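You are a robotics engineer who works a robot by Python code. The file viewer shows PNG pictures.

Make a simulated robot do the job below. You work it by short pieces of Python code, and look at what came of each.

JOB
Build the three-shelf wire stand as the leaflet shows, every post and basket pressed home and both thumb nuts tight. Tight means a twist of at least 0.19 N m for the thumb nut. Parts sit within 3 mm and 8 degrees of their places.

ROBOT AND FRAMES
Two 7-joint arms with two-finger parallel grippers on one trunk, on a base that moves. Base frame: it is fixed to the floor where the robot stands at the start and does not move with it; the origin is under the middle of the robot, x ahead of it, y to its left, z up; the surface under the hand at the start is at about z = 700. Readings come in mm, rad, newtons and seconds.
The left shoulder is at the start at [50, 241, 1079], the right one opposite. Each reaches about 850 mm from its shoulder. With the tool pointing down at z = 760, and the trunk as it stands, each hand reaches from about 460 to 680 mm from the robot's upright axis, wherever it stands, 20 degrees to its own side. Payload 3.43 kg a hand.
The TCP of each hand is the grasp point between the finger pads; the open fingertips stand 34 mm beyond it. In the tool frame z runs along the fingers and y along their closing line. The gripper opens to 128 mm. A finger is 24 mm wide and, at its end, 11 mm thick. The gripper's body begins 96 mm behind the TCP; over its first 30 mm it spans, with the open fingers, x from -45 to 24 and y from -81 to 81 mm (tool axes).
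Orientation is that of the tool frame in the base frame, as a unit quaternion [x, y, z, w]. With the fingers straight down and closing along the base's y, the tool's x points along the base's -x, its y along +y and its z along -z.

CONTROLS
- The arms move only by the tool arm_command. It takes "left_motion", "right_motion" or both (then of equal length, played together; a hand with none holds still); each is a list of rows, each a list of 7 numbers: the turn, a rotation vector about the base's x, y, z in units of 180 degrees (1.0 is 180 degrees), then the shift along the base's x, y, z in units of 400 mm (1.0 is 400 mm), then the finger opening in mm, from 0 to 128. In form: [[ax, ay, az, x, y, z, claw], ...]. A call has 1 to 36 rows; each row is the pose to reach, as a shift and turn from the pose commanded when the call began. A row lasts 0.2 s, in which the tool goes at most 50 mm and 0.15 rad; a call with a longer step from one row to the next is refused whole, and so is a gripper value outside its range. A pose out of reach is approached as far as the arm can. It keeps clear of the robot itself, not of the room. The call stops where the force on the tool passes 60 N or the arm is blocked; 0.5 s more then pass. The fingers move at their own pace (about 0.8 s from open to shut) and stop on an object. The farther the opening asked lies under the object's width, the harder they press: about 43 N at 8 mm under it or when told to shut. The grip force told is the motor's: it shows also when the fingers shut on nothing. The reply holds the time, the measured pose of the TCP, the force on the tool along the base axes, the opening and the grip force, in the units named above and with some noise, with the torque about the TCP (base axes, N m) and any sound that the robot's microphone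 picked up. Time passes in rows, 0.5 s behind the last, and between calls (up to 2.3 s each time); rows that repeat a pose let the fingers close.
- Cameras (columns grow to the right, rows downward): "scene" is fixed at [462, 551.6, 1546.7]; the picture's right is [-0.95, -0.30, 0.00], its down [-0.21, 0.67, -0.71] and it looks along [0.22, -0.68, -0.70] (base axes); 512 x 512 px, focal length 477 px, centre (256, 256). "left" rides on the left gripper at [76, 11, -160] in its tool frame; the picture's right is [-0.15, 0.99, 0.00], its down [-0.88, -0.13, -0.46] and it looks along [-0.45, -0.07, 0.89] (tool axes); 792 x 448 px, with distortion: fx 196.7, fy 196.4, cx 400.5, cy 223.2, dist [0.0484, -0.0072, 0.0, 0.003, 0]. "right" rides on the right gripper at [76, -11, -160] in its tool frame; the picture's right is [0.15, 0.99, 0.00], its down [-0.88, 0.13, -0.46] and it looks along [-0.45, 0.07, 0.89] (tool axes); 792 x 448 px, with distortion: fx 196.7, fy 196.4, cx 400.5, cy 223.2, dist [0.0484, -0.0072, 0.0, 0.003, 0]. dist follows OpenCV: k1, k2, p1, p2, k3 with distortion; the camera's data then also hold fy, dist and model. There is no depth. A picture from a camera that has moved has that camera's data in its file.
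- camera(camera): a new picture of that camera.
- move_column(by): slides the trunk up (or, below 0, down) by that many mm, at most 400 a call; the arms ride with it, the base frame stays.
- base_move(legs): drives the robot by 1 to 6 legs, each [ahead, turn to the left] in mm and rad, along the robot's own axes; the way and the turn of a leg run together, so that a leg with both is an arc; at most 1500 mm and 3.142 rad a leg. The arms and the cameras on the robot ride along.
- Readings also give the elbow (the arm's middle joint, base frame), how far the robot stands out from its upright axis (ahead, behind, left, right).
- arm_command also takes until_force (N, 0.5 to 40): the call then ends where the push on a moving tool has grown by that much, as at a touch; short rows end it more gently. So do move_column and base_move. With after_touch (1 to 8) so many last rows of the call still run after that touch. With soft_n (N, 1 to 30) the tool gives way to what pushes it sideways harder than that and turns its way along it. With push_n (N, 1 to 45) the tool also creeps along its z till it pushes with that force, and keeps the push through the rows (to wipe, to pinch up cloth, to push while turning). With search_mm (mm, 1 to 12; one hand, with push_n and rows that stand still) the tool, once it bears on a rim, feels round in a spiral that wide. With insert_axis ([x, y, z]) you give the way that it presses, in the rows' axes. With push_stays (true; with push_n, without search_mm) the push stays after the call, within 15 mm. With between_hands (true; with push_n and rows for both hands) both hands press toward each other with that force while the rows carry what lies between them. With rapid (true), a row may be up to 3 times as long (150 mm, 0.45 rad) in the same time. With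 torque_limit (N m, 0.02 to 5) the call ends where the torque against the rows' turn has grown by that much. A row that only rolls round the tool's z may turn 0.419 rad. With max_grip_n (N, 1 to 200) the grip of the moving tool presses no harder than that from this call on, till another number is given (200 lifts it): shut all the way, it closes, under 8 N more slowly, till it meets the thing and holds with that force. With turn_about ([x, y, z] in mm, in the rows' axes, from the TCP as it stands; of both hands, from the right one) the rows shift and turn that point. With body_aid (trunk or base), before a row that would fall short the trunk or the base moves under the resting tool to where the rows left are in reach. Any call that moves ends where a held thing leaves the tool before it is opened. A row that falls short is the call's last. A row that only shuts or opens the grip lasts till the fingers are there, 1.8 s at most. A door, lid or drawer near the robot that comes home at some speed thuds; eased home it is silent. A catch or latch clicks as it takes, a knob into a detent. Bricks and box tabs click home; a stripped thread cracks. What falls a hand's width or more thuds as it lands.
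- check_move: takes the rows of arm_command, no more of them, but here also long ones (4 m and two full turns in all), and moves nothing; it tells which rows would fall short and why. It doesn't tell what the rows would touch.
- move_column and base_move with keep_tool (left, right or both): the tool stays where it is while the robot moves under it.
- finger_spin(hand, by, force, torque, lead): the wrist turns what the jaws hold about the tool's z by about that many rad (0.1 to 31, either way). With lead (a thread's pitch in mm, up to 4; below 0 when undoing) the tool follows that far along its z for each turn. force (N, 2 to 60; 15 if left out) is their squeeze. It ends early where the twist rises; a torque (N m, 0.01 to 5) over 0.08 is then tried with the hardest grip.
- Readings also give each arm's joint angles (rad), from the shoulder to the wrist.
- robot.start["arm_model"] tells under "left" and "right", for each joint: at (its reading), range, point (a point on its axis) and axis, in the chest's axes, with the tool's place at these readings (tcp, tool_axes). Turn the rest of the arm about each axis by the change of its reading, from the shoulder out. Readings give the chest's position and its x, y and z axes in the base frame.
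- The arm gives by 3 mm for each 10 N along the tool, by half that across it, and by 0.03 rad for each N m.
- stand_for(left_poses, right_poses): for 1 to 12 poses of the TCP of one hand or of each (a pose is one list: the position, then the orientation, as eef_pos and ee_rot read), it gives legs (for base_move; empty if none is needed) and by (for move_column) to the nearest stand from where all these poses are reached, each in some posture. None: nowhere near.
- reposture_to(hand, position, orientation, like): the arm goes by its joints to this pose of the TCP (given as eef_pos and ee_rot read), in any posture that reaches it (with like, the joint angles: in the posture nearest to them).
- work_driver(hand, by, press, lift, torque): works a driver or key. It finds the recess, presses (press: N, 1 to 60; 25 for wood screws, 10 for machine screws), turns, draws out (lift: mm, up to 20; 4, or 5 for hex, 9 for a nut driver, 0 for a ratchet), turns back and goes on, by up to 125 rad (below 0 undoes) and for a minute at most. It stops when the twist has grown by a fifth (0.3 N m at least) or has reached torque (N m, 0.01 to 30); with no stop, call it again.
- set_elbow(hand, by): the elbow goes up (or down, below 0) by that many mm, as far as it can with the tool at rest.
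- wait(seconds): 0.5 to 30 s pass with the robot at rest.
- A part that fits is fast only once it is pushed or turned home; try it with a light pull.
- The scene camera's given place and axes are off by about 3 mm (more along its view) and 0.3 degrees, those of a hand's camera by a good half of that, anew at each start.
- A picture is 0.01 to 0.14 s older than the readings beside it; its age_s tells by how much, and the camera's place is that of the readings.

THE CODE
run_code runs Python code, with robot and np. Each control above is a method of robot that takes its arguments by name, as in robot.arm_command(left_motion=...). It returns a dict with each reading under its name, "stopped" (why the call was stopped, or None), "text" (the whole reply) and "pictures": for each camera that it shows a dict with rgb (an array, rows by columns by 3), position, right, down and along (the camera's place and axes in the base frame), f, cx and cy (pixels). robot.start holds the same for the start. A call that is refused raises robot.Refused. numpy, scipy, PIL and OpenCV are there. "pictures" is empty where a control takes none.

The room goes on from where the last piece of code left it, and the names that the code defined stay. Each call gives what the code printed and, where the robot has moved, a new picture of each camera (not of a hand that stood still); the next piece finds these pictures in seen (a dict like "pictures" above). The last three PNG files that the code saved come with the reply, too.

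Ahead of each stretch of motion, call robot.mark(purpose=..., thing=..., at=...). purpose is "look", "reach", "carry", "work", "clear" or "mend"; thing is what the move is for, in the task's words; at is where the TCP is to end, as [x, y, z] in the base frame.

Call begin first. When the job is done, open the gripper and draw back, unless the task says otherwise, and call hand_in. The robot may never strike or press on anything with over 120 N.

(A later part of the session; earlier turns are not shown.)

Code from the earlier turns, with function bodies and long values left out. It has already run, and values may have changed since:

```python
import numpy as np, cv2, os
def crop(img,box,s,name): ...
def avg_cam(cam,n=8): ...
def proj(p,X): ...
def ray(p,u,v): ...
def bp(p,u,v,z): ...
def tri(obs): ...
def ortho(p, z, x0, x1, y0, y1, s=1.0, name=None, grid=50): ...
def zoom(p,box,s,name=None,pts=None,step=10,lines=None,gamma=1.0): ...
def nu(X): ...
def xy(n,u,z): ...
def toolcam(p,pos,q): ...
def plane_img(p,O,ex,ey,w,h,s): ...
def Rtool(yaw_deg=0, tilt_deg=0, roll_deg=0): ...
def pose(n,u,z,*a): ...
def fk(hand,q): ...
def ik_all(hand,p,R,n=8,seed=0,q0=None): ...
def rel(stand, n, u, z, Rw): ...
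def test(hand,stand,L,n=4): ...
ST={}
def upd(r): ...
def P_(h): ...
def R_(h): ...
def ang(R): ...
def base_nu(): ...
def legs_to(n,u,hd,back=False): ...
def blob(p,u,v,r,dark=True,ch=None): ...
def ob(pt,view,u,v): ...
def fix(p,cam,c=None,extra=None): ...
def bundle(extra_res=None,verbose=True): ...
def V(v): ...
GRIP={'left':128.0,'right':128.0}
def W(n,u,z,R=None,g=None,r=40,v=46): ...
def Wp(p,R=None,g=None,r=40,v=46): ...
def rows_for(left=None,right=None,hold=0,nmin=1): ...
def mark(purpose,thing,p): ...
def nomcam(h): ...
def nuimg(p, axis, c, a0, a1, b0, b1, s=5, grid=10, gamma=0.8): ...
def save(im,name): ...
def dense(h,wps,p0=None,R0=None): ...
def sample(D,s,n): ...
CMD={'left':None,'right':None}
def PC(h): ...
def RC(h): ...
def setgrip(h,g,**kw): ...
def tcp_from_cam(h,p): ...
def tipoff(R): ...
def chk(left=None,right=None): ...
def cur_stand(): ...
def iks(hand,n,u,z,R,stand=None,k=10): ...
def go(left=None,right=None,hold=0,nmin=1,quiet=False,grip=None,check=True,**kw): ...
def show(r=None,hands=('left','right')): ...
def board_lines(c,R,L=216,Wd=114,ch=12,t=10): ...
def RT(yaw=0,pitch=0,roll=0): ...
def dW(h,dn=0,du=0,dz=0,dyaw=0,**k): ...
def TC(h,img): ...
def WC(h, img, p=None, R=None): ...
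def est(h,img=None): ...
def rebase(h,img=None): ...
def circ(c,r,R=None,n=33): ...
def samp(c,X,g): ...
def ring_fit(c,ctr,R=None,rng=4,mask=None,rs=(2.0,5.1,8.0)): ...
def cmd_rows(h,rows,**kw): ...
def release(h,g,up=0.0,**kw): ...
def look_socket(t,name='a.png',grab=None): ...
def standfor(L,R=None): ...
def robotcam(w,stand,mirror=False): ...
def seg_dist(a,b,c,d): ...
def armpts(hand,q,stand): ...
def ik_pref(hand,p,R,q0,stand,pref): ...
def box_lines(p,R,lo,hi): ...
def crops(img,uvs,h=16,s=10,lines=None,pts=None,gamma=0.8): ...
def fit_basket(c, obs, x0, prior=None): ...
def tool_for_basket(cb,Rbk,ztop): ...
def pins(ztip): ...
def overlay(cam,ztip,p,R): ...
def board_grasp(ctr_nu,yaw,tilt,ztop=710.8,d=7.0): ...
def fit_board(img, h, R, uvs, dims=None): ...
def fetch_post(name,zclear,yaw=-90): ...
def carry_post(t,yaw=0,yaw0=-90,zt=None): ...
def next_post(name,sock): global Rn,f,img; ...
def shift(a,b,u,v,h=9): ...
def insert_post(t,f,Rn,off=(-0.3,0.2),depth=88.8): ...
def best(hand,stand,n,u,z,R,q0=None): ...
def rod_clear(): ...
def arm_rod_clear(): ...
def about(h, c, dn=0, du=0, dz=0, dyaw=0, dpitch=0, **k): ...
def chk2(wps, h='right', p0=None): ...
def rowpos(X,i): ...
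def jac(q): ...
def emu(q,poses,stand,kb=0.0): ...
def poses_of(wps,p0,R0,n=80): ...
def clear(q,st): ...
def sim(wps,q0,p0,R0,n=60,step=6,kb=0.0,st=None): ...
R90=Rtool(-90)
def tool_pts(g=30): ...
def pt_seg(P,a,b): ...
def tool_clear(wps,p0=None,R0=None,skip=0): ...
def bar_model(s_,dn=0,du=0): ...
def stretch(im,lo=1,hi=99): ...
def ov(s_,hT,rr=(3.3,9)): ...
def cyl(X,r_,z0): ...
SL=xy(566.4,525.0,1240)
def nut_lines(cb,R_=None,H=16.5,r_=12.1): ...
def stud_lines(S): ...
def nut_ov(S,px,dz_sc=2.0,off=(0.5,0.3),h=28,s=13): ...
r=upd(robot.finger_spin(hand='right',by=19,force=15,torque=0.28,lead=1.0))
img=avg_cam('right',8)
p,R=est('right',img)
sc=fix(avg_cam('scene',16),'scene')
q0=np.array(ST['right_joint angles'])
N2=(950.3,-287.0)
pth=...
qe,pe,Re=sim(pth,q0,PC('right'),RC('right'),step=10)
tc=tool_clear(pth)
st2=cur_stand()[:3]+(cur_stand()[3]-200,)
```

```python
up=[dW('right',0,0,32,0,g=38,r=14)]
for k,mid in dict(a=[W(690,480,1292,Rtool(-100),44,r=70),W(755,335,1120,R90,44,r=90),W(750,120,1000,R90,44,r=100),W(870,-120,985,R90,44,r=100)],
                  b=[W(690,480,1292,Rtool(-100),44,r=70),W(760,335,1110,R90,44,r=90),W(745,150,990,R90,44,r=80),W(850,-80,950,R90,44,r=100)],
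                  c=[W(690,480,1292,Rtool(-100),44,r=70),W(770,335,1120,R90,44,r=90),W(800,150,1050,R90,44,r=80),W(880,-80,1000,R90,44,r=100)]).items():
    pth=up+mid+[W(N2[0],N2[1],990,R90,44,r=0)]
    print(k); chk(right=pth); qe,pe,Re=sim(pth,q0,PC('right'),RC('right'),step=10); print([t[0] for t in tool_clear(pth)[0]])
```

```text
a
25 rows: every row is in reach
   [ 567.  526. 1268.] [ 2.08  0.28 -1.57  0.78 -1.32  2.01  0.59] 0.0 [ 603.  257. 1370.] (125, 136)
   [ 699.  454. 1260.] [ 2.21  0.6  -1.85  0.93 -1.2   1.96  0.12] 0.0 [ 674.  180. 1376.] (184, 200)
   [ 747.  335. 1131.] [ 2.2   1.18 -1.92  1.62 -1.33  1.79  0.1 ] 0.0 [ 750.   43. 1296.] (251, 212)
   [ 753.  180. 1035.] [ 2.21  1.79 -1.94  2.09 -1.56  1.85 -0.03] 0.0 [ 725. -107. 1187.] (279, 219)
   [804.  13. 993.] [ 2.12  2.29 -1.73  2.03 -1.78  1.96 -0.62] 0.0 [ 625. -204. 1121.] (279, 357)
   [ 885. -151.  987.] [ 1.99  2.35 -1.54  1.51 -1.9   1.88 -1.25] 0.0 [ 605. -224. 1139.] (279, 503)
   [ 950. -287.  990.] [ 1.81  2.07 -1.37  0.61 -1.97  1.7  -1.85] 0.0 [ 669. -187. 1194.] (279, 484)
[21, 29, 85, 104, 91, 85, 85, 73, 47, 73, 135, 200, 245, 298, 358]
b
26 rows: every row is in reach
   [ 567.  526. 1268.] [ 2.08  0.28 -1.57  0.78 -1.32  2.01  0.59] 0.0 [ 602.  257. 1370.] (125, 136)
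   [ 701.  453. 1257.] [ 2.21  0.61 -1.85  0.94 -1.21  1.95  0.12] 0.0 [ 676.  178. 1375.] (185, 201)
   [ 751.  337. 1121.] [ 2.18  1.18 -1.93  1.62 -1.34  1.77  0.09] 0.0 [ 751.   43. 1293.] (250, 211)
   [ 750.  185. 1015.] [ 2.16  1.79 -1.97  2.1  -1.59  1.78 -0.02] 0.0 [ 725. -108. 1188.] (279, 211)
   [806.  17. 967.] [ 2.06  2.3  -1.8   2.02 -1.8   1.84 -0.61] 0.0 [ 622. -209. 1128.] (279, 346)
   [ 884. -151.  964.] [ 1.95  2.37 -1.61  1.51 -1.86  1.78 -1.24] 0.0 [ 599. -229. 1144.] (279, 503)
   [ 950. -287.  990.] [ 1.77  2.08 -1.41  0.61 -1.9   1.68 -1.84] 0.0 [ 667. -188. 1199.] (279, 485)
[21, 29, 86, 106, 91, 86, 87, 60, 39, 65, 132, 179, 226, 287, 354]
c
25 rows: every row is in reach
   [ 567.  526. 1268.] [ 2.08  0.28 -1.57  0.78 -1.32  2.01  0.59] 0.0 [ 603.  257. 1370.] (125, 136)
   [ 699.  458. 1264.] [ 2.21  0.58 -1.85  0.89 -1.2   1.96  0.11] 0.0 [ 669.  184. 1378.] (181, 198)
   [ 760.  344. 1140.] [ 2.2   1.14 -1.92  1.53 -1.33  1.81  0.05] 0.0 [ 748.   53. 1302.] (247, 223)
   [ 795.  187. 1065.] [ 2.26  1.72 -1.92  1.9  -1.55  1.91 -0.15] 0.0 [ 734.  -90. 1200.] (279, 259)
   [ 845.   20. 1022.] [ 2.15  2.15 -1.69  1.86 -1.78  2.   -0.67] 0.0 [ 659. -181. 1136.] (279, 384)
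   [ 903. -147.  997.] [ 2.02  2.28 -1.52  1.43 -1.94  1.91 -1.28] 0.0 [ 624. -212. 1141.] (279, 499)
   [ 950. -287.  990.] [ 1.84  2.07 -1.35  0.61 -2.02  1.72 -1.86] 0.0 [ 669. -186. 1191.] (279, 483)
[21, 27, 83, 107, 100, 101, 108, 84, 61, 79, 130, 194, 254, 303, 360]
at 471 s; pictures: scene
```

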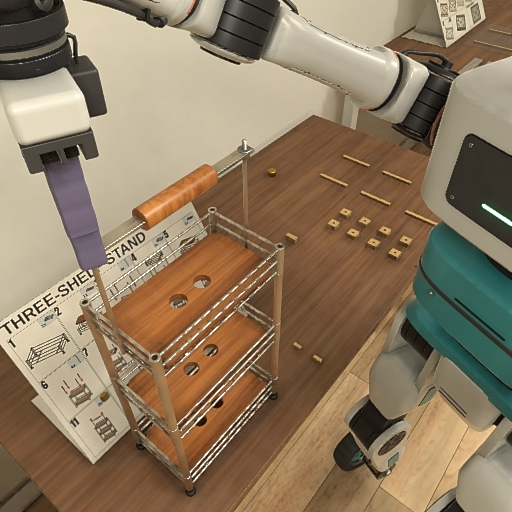

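```python
mark('reach','thumb nut',xy(N2[0],N2[1],785))
r=go(right=pth)
r=upd(robot.move_column(by=-205)); show(r); CMD['right']=None; CMD['left']=None
img=avg_cam('right',12); c=TC('right',img); p,R=est('right',img); print(nu(p),ang(R)); w=WC('right',img,p,R); rebase('right',img)
save(zoom(img,(372,165,428,221),14,gamma=0.7),'b.png')
sc=fix(avg_cam('scene',16),'scene'); save(crops(sc,[(87,246),(244,146)],h=24,s=13),'a.png')
```

```text
right nu [ 949.6 -288.8  989.9] ang [-90.03  -0.13  -0.19] F [ 0.3  0.4 -0.6] T [ 0.    0.02 -0.01] w 44.2 gf 0.1 
    q [ 1.58  2.07 -1.53  0.58 -1.61  1.6  -1.84] elbow [ 669. -190. 1220.] t 476.8 chest z 1219.2
left nu [135.4 580.4 833.8] ang [42.86 40.15 -0.01] F [ 0.2 -0.  -0.5] T [-0.01 -0.01  0.02] w 32.3 gf 0.1 
    q [ 2.02  1.34 -2.07  2.31  1.21 -0.85  0.64] elbow [-253.  375. 1048.] t 479.7 chest z 1017.4
right nu [ 950.6 -286.4  785.2] ang [-90.03   0.09  -0.06] F [ 0.8 -0.3 -1. ] T [ 0.01  0.01 -0.02] w 44.2 gf 0.1 
    q [ 1.61  2.07 -1.51  0.59 -1.67  1.61 -1.84] elbow [ 668. -190. 1013.] t 479.7 chest z 1017.4
[ 949.8 -286.8  785.5] [-90.    0.1  -0.1]
at 480 s; pictures: scene, right, left, b.png, a.png
```

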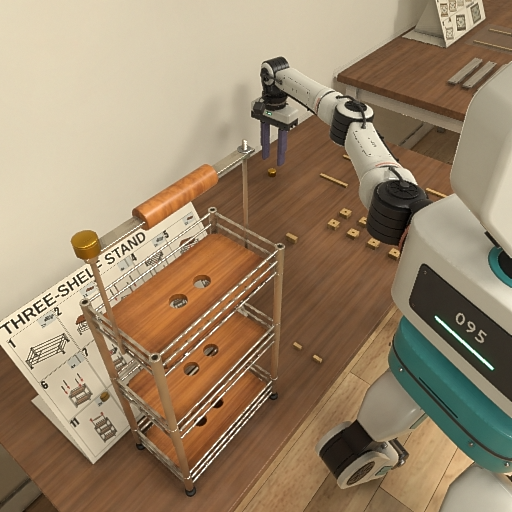

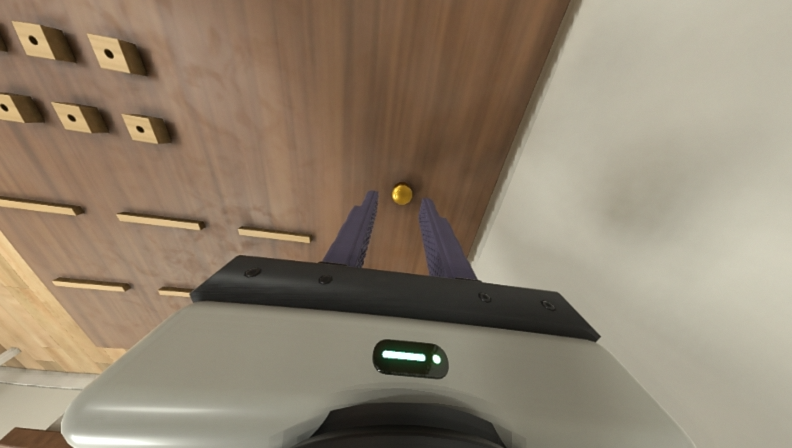

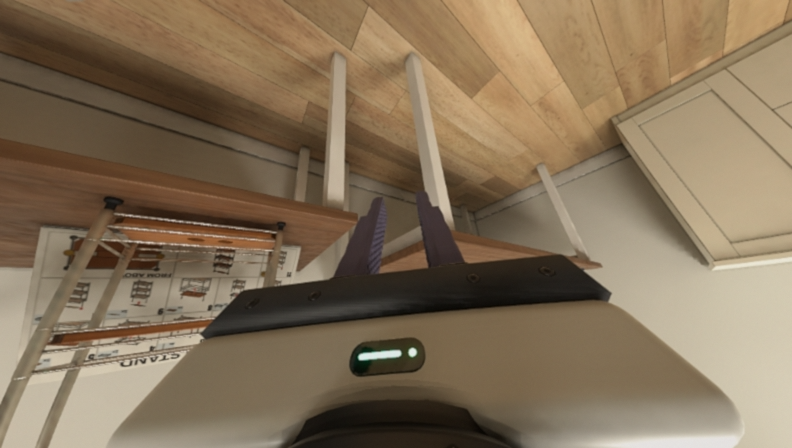

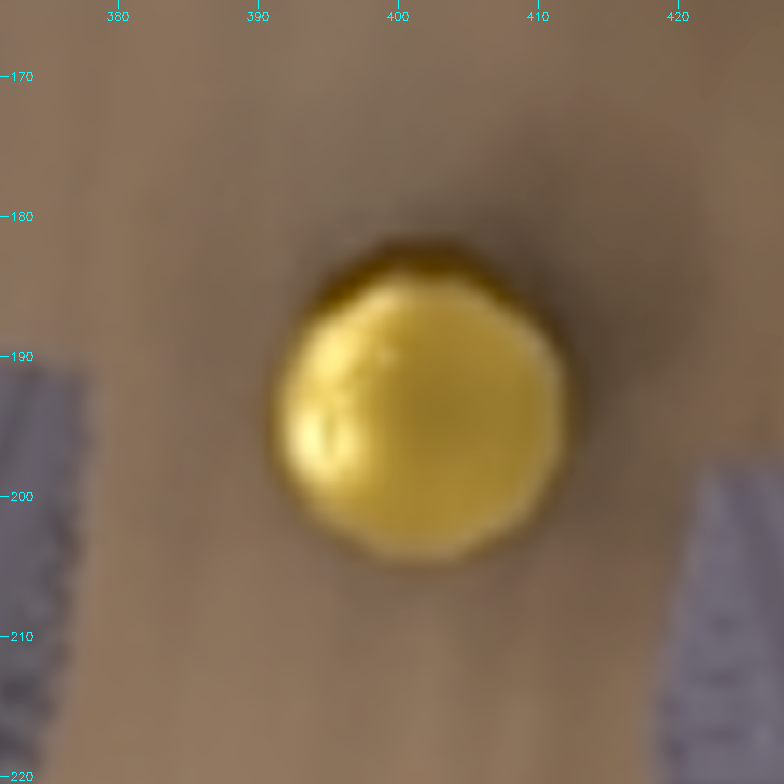

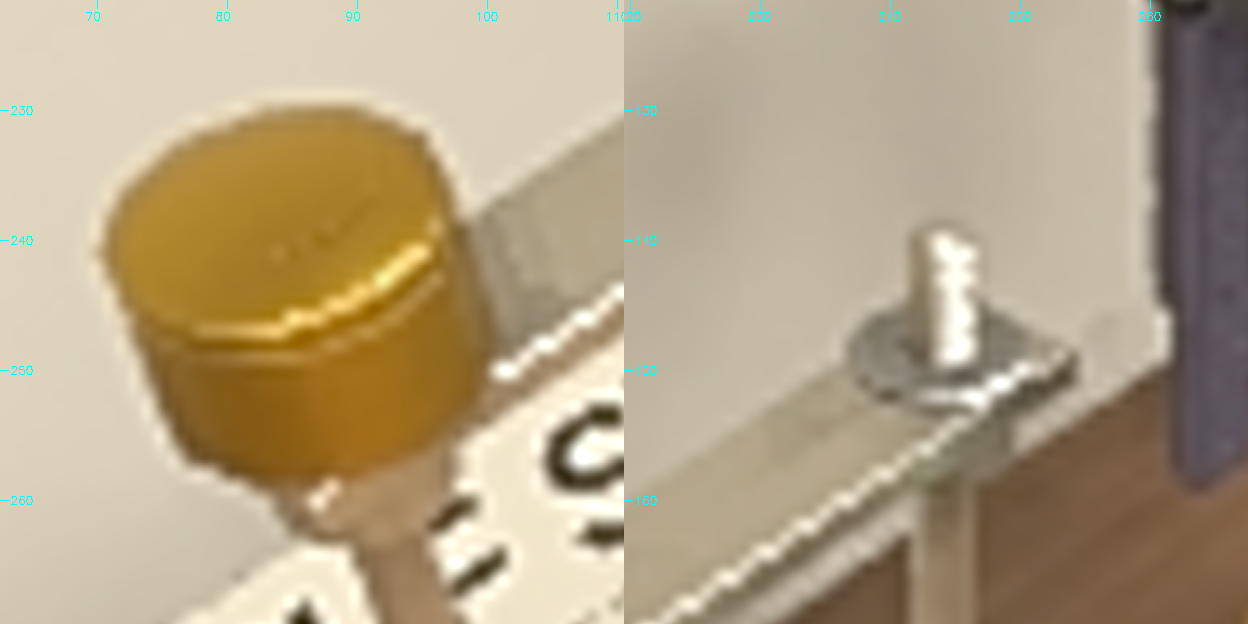

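```python
tN=bp(c,401.7,194.6,p[2]-717); print(tN, nu(p+R.apply(tN)))
d=nu(p+R.apply(tN))-nu(p)
mark('reach','thumb nut',xy(*nu(p+R.apply(tN))[:2],738))
r=go(right=[dW('right',d[0],d[1]-0.3,-22,0,g=40,r=10,v=30),dW('right',d[0],d[1]-0.3,738.3-p[2],0,g=38,r=0,v=25)],grip={'right':0},max_grip_n=200)
img=avg_cam('right',12); c=TC('right',img); p,R=est('right',img); print(nu(p),ang(R)); w=WC('right',img,p,R)
zN=p[2]-700.5
save(np.hstack([zoom(img,(376,184,422,230),14,gamma=0.7,lines=[proj(c,circ([0,0,zN],12.1)),proj(c,circ([0,0,zN-15.5],12.1))]),zoom(img,(376,184,422,230),14,gamma=0.6)]),'b.png')
save(crops(sc,[(85,246)],h=24,s=16,lines=[proj(sc,l)+[0.5,0.3] for l in nut_lines(np.r_[SL[:2],1227])]),'a.png')
```

```text
[-0.2  3.9 68.5] [ 953.5 -287.2  717. ]
right nu [ 956.  -288.8  737.2] ang [-90.03  -0.04  -0.25] F [-0.2 -0.2  0.3] T [0.02 0.02 0.02] w 24.2 gf 43.0 
    q [ 1.77  2.02 -1.7   0.46 -1.66  1.52 -1.9 ] elbow [ 677. -175.  993.] t 481.4 chest z 1017.4
[ 955.  -288.5  736.7] [-89.9  -0.1  -0.1]
at 481 s; pictures: scene, right, b.png, a.png
```

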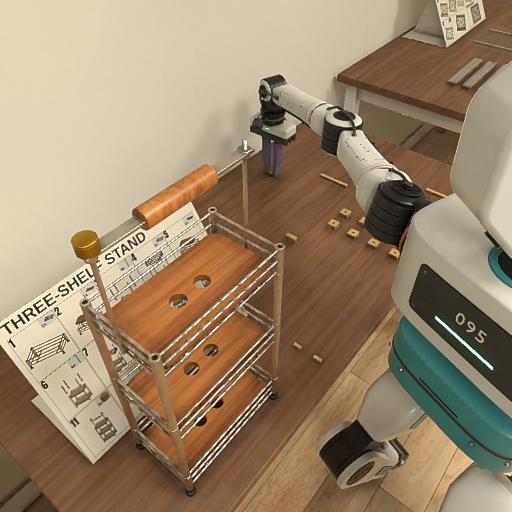

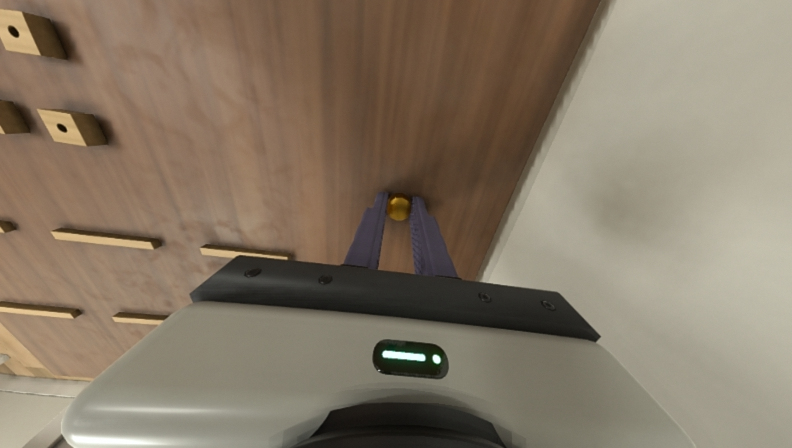

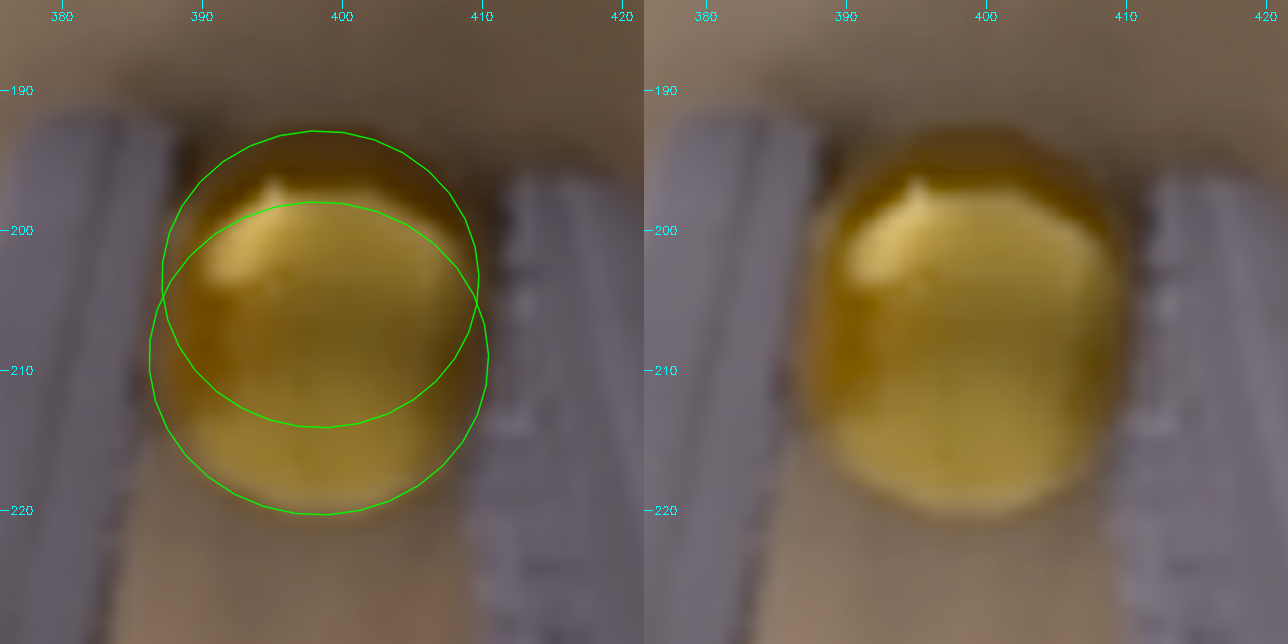

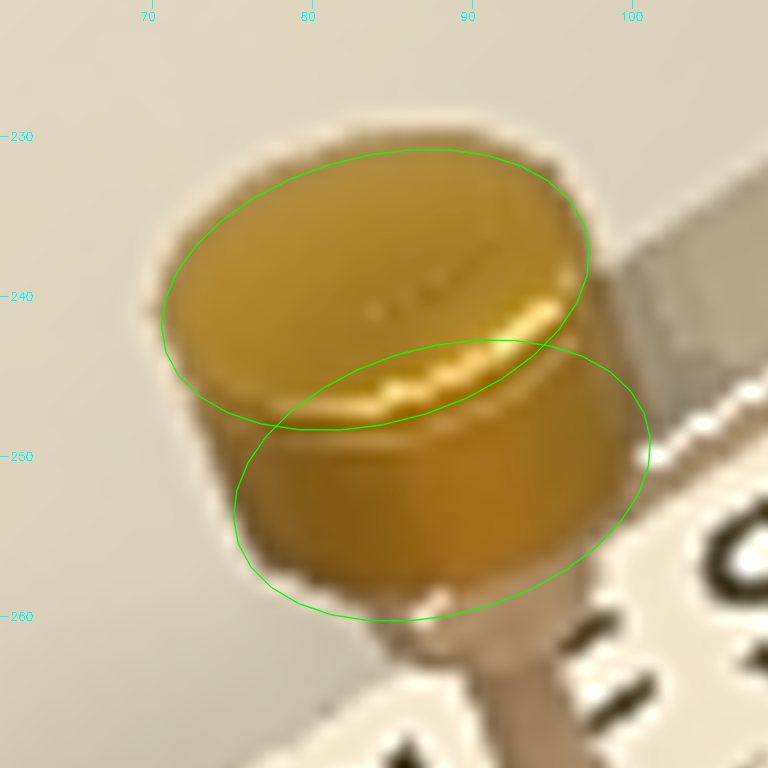

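```python
hN=np.array([0.4,0.2,p[2]-700.5]); print(hN)
RR_=Rtool(-49); SR=xy(565.0,293.2,1240)
tgt=SR+[0,0,6]-RR_.apply(hN); print(nu(tgt))
mark('carry','thumb nut',tgt-[0,0,14])
r=upd(robot.move_column(by=208)); show(r,['right']); CMD['right']=None; CMD['left']=None
rebase('right'); q0=np.array(ST['right_joint angles'])
CC={}
for k,mid in dict(a=[W(830,0,1100,Rtool(-80),0,r=150),W(680,230,1300,Rtool(-60),0,r=90)],
                  b=[W(850,-20,1040,Rtool(-80),0,r=150),W(760,220,1170,Rtool(-70),0,r=90),W(670,280,1305,Rtool(-55),0,r=60)]).items():
    pth=mid+[Wp(tgt+[0,0,14],RR_,0,r=10),Wp(tgt,RR_,0,r=0,v=20)]; CC[k]=pth
    print(k); chk(right=pth); qe,pe,Re=sim(pth,q0,PC('right'),RC('right'),step=10); print([t[0] for t in tool_clear(pth)[0]])
```

```text
[ 0.4  0.2 36.2]
[ 565.1  292.8 1282.2]
right nu [ 955.9 -288.7  945.2] ang [-90.03   0.09  -0.06] F [ 0.4  0.5 -0.5] T [-0.01  0.03  0.01] w 24.2 gf 43.2 
    q [ 1.77  2.03 -1.69  0.48 -1.67  1.52 -1.89] elbow [ 679. -179. 1196.] t 485.0 chest z 1222.8
a
20 rows: every row is in reach
   [ 953. -286.  946.] [ 1.75  2.07 -1.68  0.57 -1.67  1.53 -1.84] 0.0 [ 670. -185. 1197.] (280, 483)
   [ 903. -169. 1009.] [ 1.63  2.31 -1.49  1.38 -1.64  1.69 -1.36] 0.0 [ 611. -234. 1212.] (280, 516)
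   [ 851.  -53. 1075.] [ 1.59  2.26 -1.3   1.76 -1.53  1.86 -1.  ] 0.0 [ 622. -227. 1224.] (280, 448)
   [ 793.   54. 1149.] [ 1.42  2.06 -0.94  1.92 -1.31  2.01 -0.67] 0.0 [ 669. -186. 1254.] (280, 358)
   [ 731.  153. 1233.] [ 0.59  1.97 -0.02  1.87 -1.03  2.   -0.46] 0.0 [ 700. -114. 1333.] (280, 311)
   [ 647.  246. 1296.] [ 0.06  2.32  0.45  1.73 -0.71  1.83 -0.49] 0.0 [ 658.  -40. 1441.] (279, 300)
   [ 565.  293. 1282.] [-0.08  2.48  0.6   1.8  -0.58  1.67 -0.46] 0.0 [ 631.    3. 1473.] (276, 270)
[392, 356, 325, 302, 269, 232, 200, 183, 185, 188, 174, 153, 109, 60, 27]
b
21 rows: every row is in reach
   [ 953. -285.  946.] [ 1.76  2.07 -1.68  0.57 -1.67  1.53 -1.84] 0.0 [ 670. -186. 1197.] (280, 483)
   [ 902. -153.  993.] [ 1.67  2.3  -1.55  1.42 -1.65  1.66 -1.32] 0.0 [ 613. -232. 1205.] (280, 512)
   [ 851.  -22. 1045.] [ 1.64  2.22 -1.41  1.8  -1.56  1.8  -0.94] 0.0 [ 634. -218. 1214.] (280, 423)
   [ 803.  105. 1108.] [ 1.64  1.9  -1.21  1.92 -1.44  1.97 -0.57] 0.0 [ 701. -151. 1224.] (280, 318)
   [ 748.  219. 1188.] [ 0.13  1.88  0.28  1.82 -1.15  1.88 -0.4 ] 0.0 [ 726.  -64. 1325.] (279, 266)
   [ 662.  277. 1293.] [-0.12  2.29  0.59  1.63 -0.79  1.85 -0.51] 0.0 [ 674.   -7. 1433.] (275, 292)
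   [ 565.  293. 1282.] [-0.14  2.42  0.7   1.8  -0.64  1.71 -0.39] 0.0 [ 649.   10. 1460.] (274, 268)
[392, 348, 308, 276, 243, 195, 152, 124, 125, 151, 134, 120, 98, 58, 22]
at 485 s; pictures: scene, right, left
```

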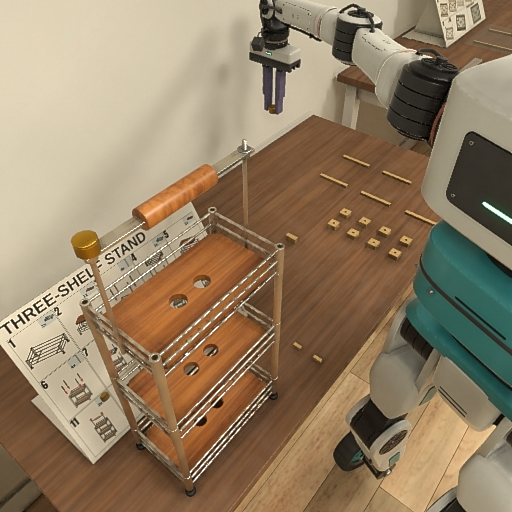

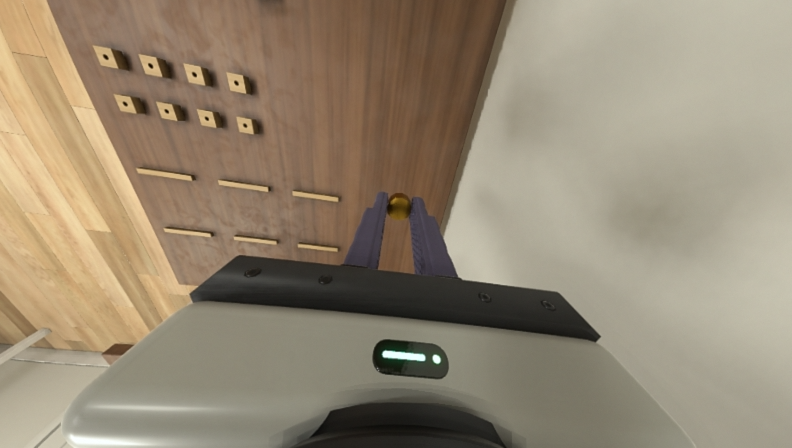

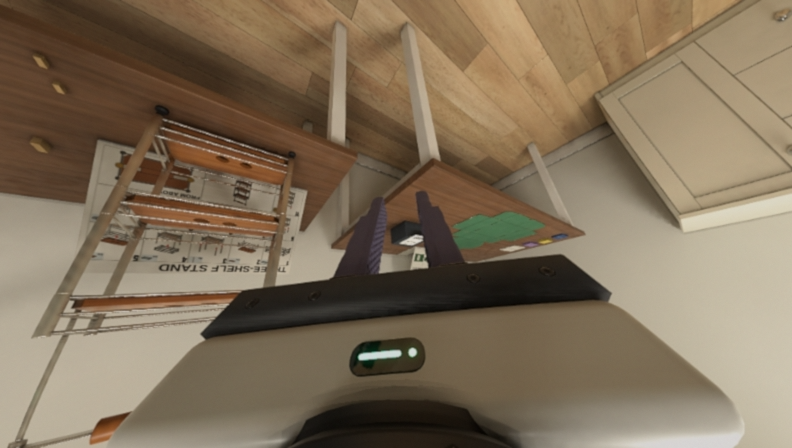

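```python
r=go(right=CC['a'])
img=avg_cam('right',16); c=TC('right',img); p,R=est('right',img); print(nu(p),ang(R)); w=WC('right',img,p,R)
sc=fix(avg_cam('scene',16),'scene')
print('nut bottom',nu(p+R.apply(hN)))
a,b=nut_ov(SR,(244,136),dz_sc=0.7,off=(0.0,0.0),h=22,s=16); save(a,'a.png'); save(b,'b.png')
```

```text
right nu [ 564.8  293.2 1283.9] ang [-48.96  -0.09  -0.07] F [-0.4  0.1 -1.3] T [-0.01 -0.03  0.  ] w 24.2 gf 43.1 
    q [-0.14  2.42  0.7   1.79 -0.64  1.71 -0.39] elbow [ 649.    6. 1460.] t 489.4 chest z 1222.7
[ 564.4  293.2 1283.5] [-48.9  -0.2   0. ]
nut bottom [ 564.2  293.7 1247.3]
at 489 s; pictures: scene, right, a.png, b.png
```

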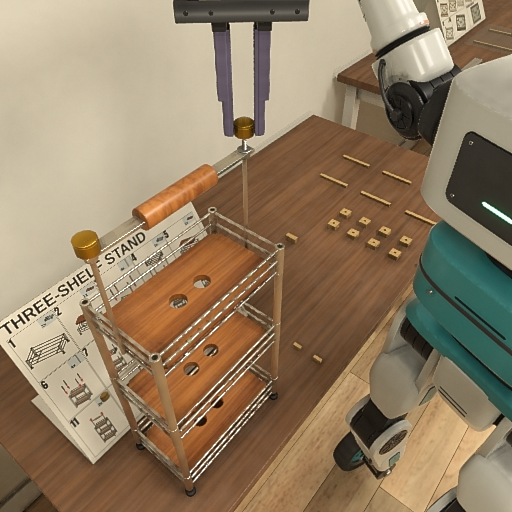

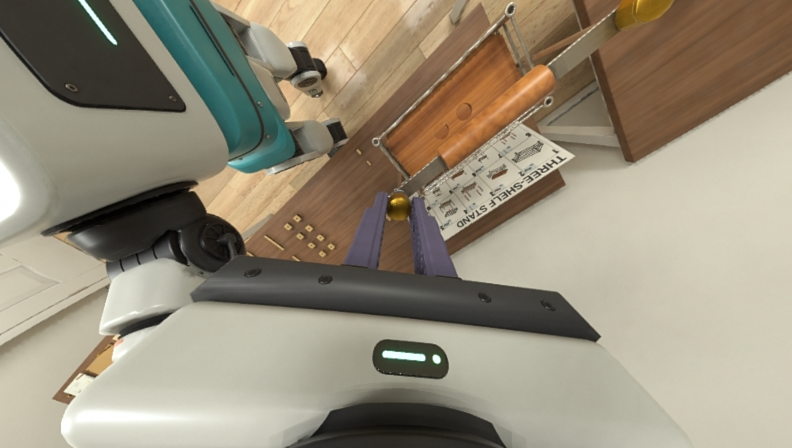

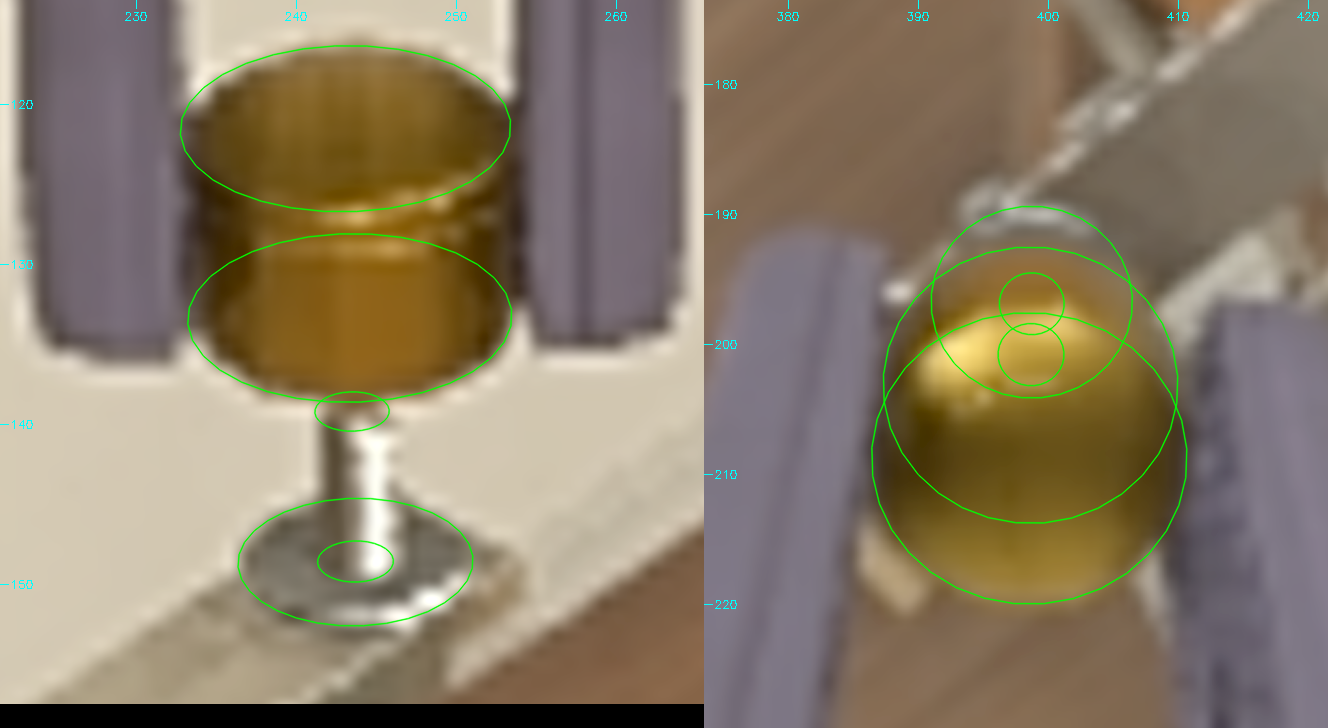

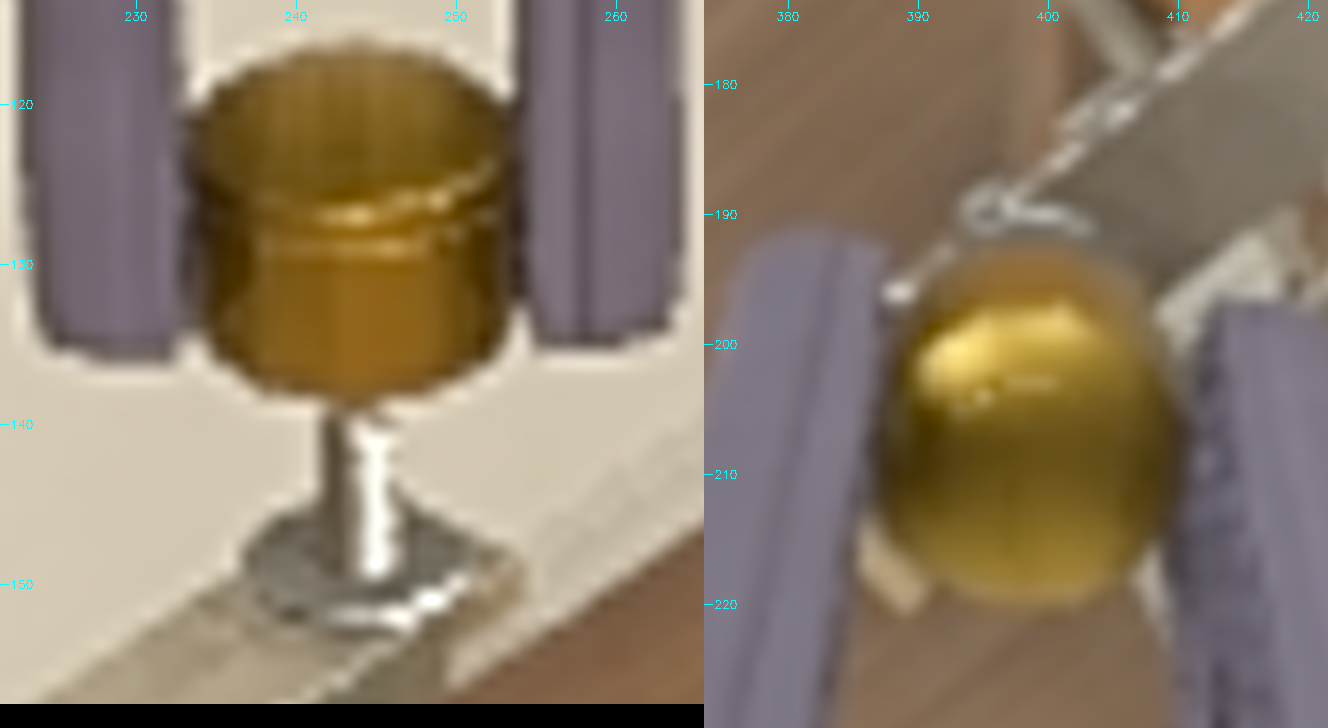

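```python
r=go(right=[dW('right',0.2,0.0,-19,0,r=0,v=3)],until_force=3.5)
img=avg_cam('right',16); c=TC('right',img); p,R=est('right',img); print(nu(p),ang(R)); w=WC('right',img,p,R)
sc=fix(avg_cam('scene',16),'scene')
print('nut bottom',nu(p+R.apply(hN)))
a,b=nut_ov(SR,(244,142),dz_sc=0.7,off=(0.3,0.2),h=22,s=16); save(a,'a.png')
```

```text
STOPPED: stopped in row 8 (right hand): the force on the tool changed by as much as was asked; the commanded pose now lies on the row's line, as far along as the tool got
  > stopped in row 8 (right hand): the force on the tool changed by as much as was asked; the commanded pose now lies on the row's line, as far along as the tool got
right nu [ 565.6  292.2 1267.8] ang [-49.05  -0.07   0.09] F [-0.7 -0.3  0.3] T [-0.04 -0.01 -0.03] w 24.2 gf 43.3 
    q [-0.14  2.4   0.68  1.84 -0.66  1.67 -0.38] elbow [ 654.    7. 1457.] t 491.7 chest z 1222.7
[ 564.5  291.8 1266.5] [-48.9  -0.2   0.1]
nut bottom [ 564.4  292.3 1230.4]
at 492 s; pictures: scene, right, a.png
```

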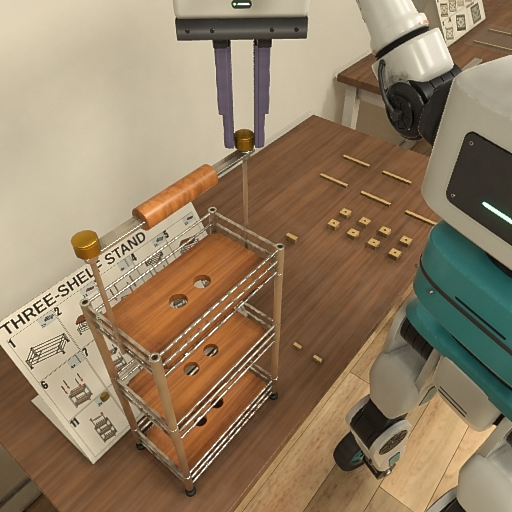

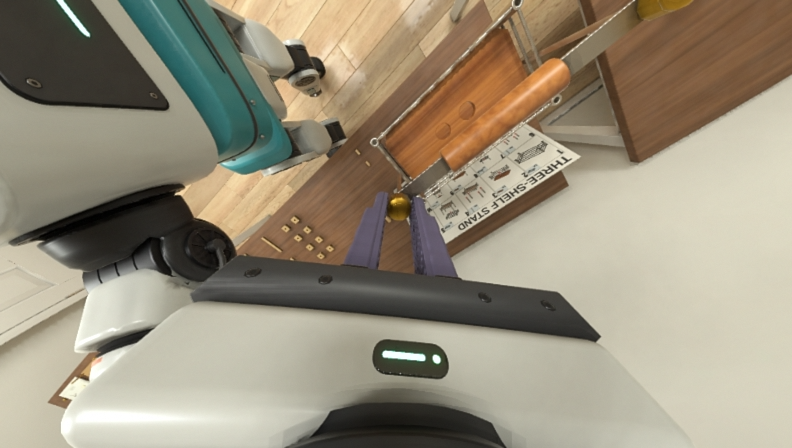

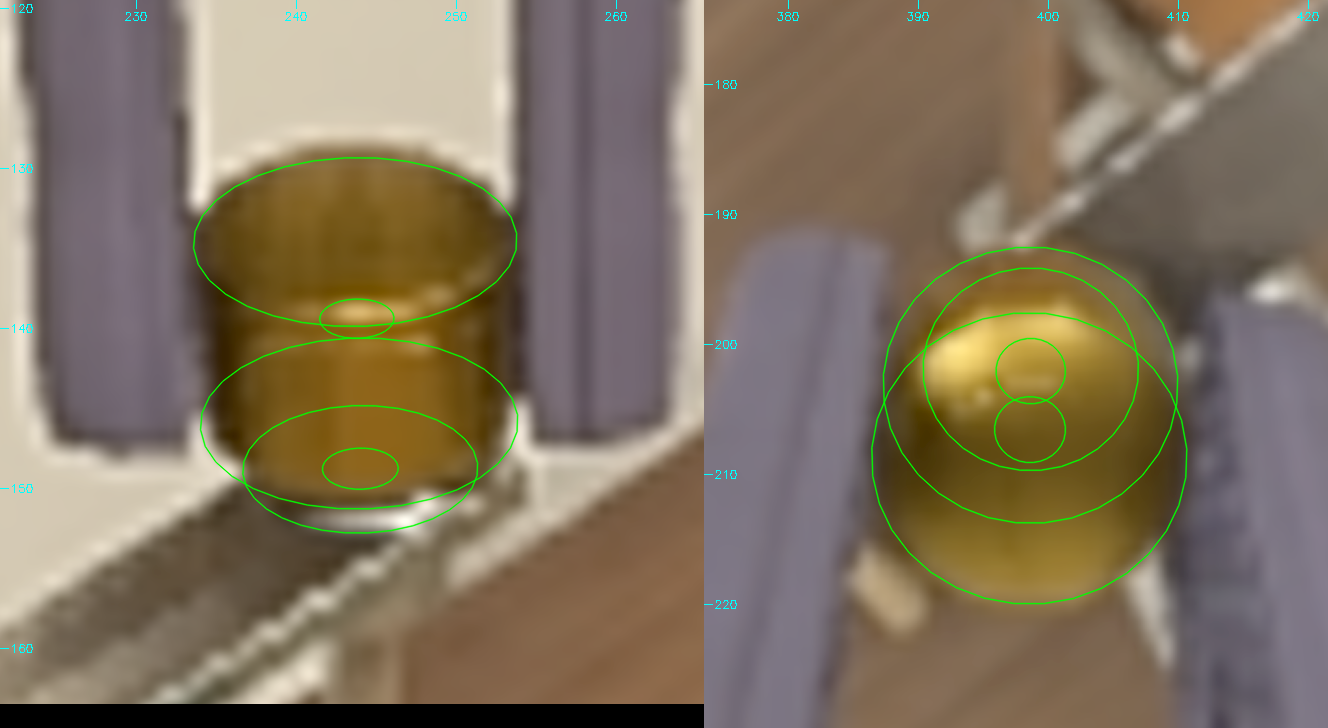

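```python
mark('work','thumb nut',p-[0,0,4])
r=upd(robot.finger_spin(hand='right',by=31,force=15,torque=0.28,lead=0.9)); CMD['right']=None
GRIP['right']=float(ST['right_gripper_width'])
show(r,['right'])
img=avg_cam('right',8); c=TC('right',img); p,R=est('right',img); print(nu(p),ang(R))
sc=fix(avg_cam('scene',16),'scene')
save(np.hstack([crops(sc,[(244,142)],h=22,s=16),zoom(img,(377,184,421,228),16,gamma=0.7)]),'a.png')
```

```text
> fingers rolled: 18.85
  > strokes: 7
right nu [ 563.7  293.6 1263.3] ang [130.79   0.07  -0.09] F [-0.1  0.1 -0.6] T [0.01 0.   0.01] w 38.6 gf 0.0 
    q [-0.01  2.56  0.45  1.85 -0.53  1.55  2.61] elbow [ 609.    0. 1486.] t 552.1 chest z 1223.0
[ 563.9  293.6 1263.3] [130.8  -0.   -0.1]
at 552 s; pictures: scene, right, a.png
```

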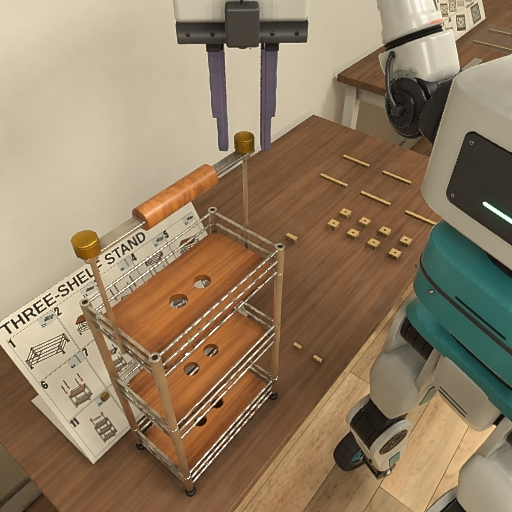

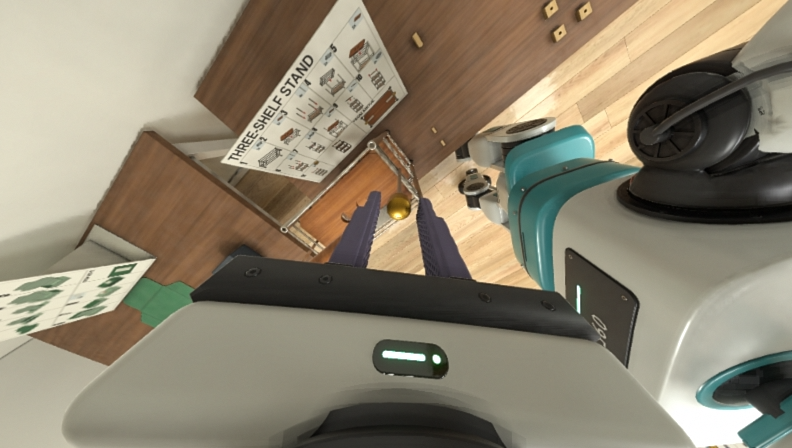

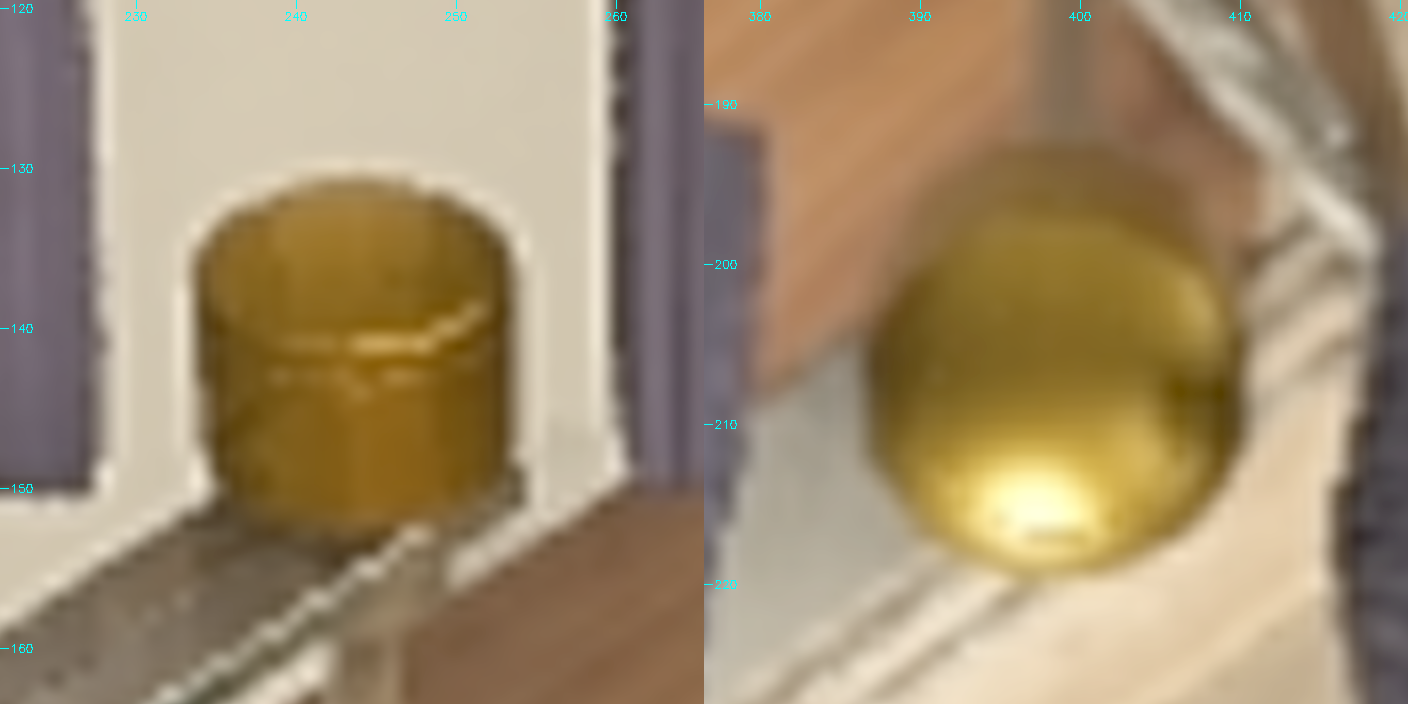

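```python
mark('work','thumb nut',p-[0,0,1.2])
r=upd(robot.finger_spin(hand='right',by=19,force=15,torque=0.28,lead=0.9)); CMD['right']=None
GRIP['right']=float(ST['right_gripper_width'])
show(r,['right'])
img=avg_cam('right',8); c=TC('right',img); p,R=est('right',img); print(nu(p),ang(R))
sc=fix(avg_cam('scene',16),'scene')
save(np.hstack([crops(sc,[(244,142)],h=22,s=16),zoom(img,(377,184,421,228),16,gamma=0.7)]),'a.png')
```

```text
STOPPED: the twist at the wrist rose to the torque asked for
  > fingers rolled: 9.495
  > strokes: 7
  > stopped: the twist at the wrist rose to the torque asked for
right nu [ 563.8  293.5 1263. ] ang [-63.16  -0.32   0.18] F [-0.6 -0.2 -0.3] T [-0.03  0.03  0.02] w 38.9 gf 0.0 
    q [-0.27  2.3   0.88  1.86 -0.74  1.75 -0.02] elbow [ 682.   26. 1431.] t 619.8 chest z 1223.0
[ 563.7  293.6 1263.7] [-63.1  -0.3   0.2]
at 620 s; pictures: scene, right, a.png
```

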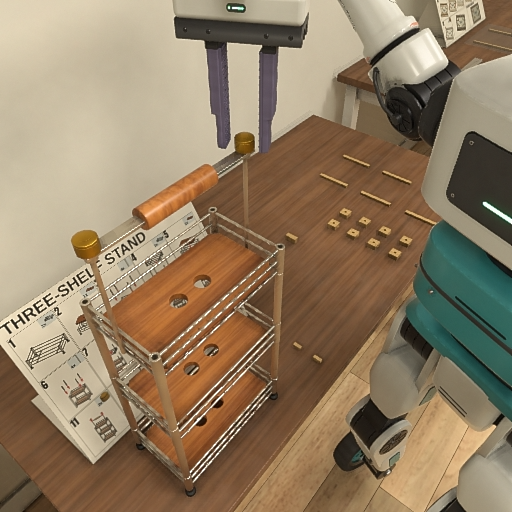

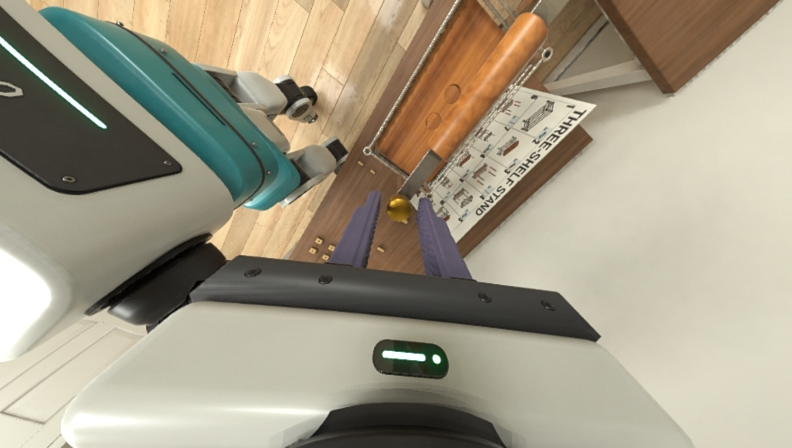

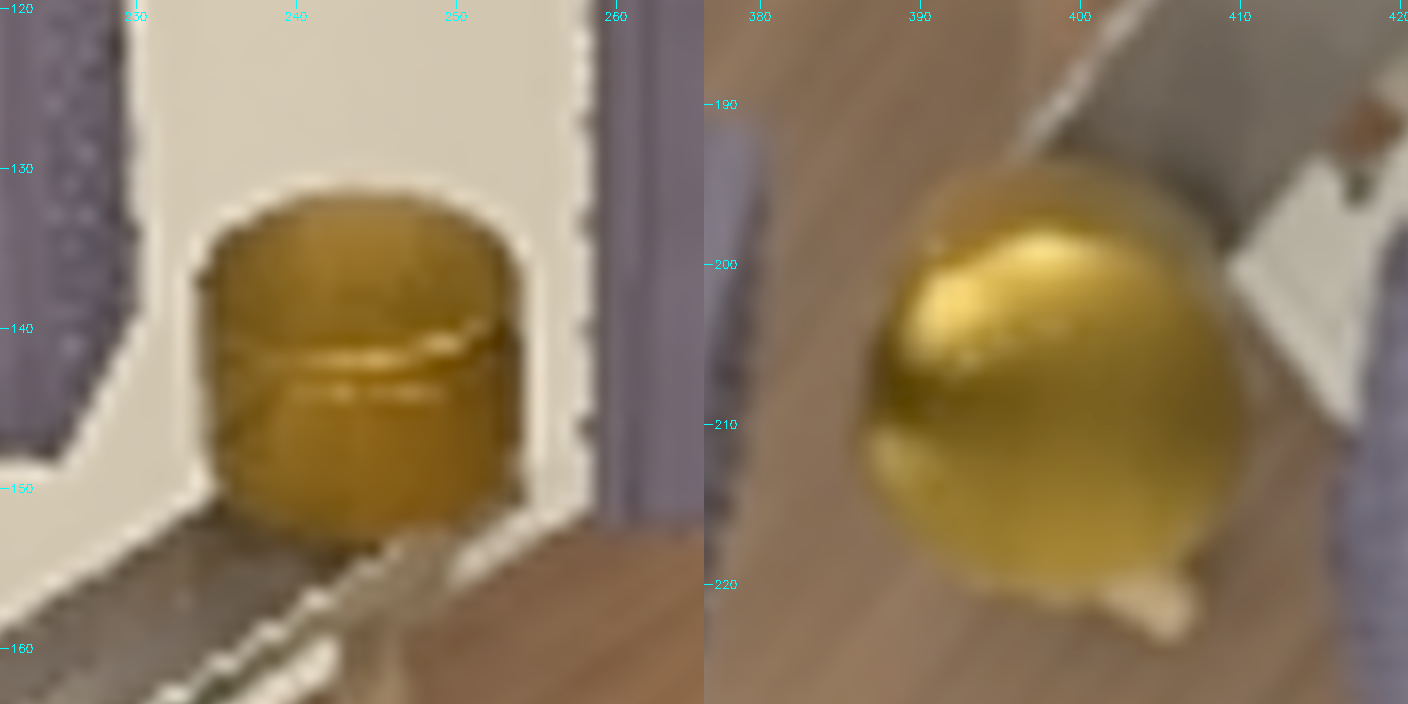

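```python
rebase('right',img)
Rn=RC('right')
pth=[dW('right',0,0,38,0,g=39,r=16),W(670,200,1290,Rn,44,r=60),W(740,100,1170,Rn,44,r=0)]
q0=np.array(ST['right_joint angles'])
print([t[0] for t in tool_clear(pth)[0]])
if chk(right=pth):
    mark('clear','thumb nut',xy(740,100,1170))
    r=go(right=pth)
sc=fix(avg_cam('scene',16),'scene')
save(zoom(sc,(40,110,320,510),3,step=0),'a.png')
save(crops(sc,[(85,246),(244,144)],h=24,s=13,lines=[proj(sc,l)+[0.5,0.3] for S in (SL,SR) for l in nut_lines(np.r_[S[:2],1228])]),'b.png')
il=avg_cam('left',12); save(zoom(il,(0,90,330,448),3,step=0,gamma=0.8),'c.png')
```

```text
[17, 28, 30, 32, 47, 66, 86, 105, 123, 141, 158, 161, 159, 160, 165]
9 rows: every row is in reach
right nu [ 744.6  100.2 1170.2] ang [-63.08  -0.32   0.18] F [-0.1  0.9  0.7] T [ 0.04  0.01 -0.03] w 43.9 gf 0.1 
    q [ 0.92  2.21 -0.6   2.03 -1.04  1.74 -0.76] elbow [ 644. -178. 1344.] t 622.1 chest z 1222.4
at 622 s; pictures: scene, right, a.png, b.png, c.png
```

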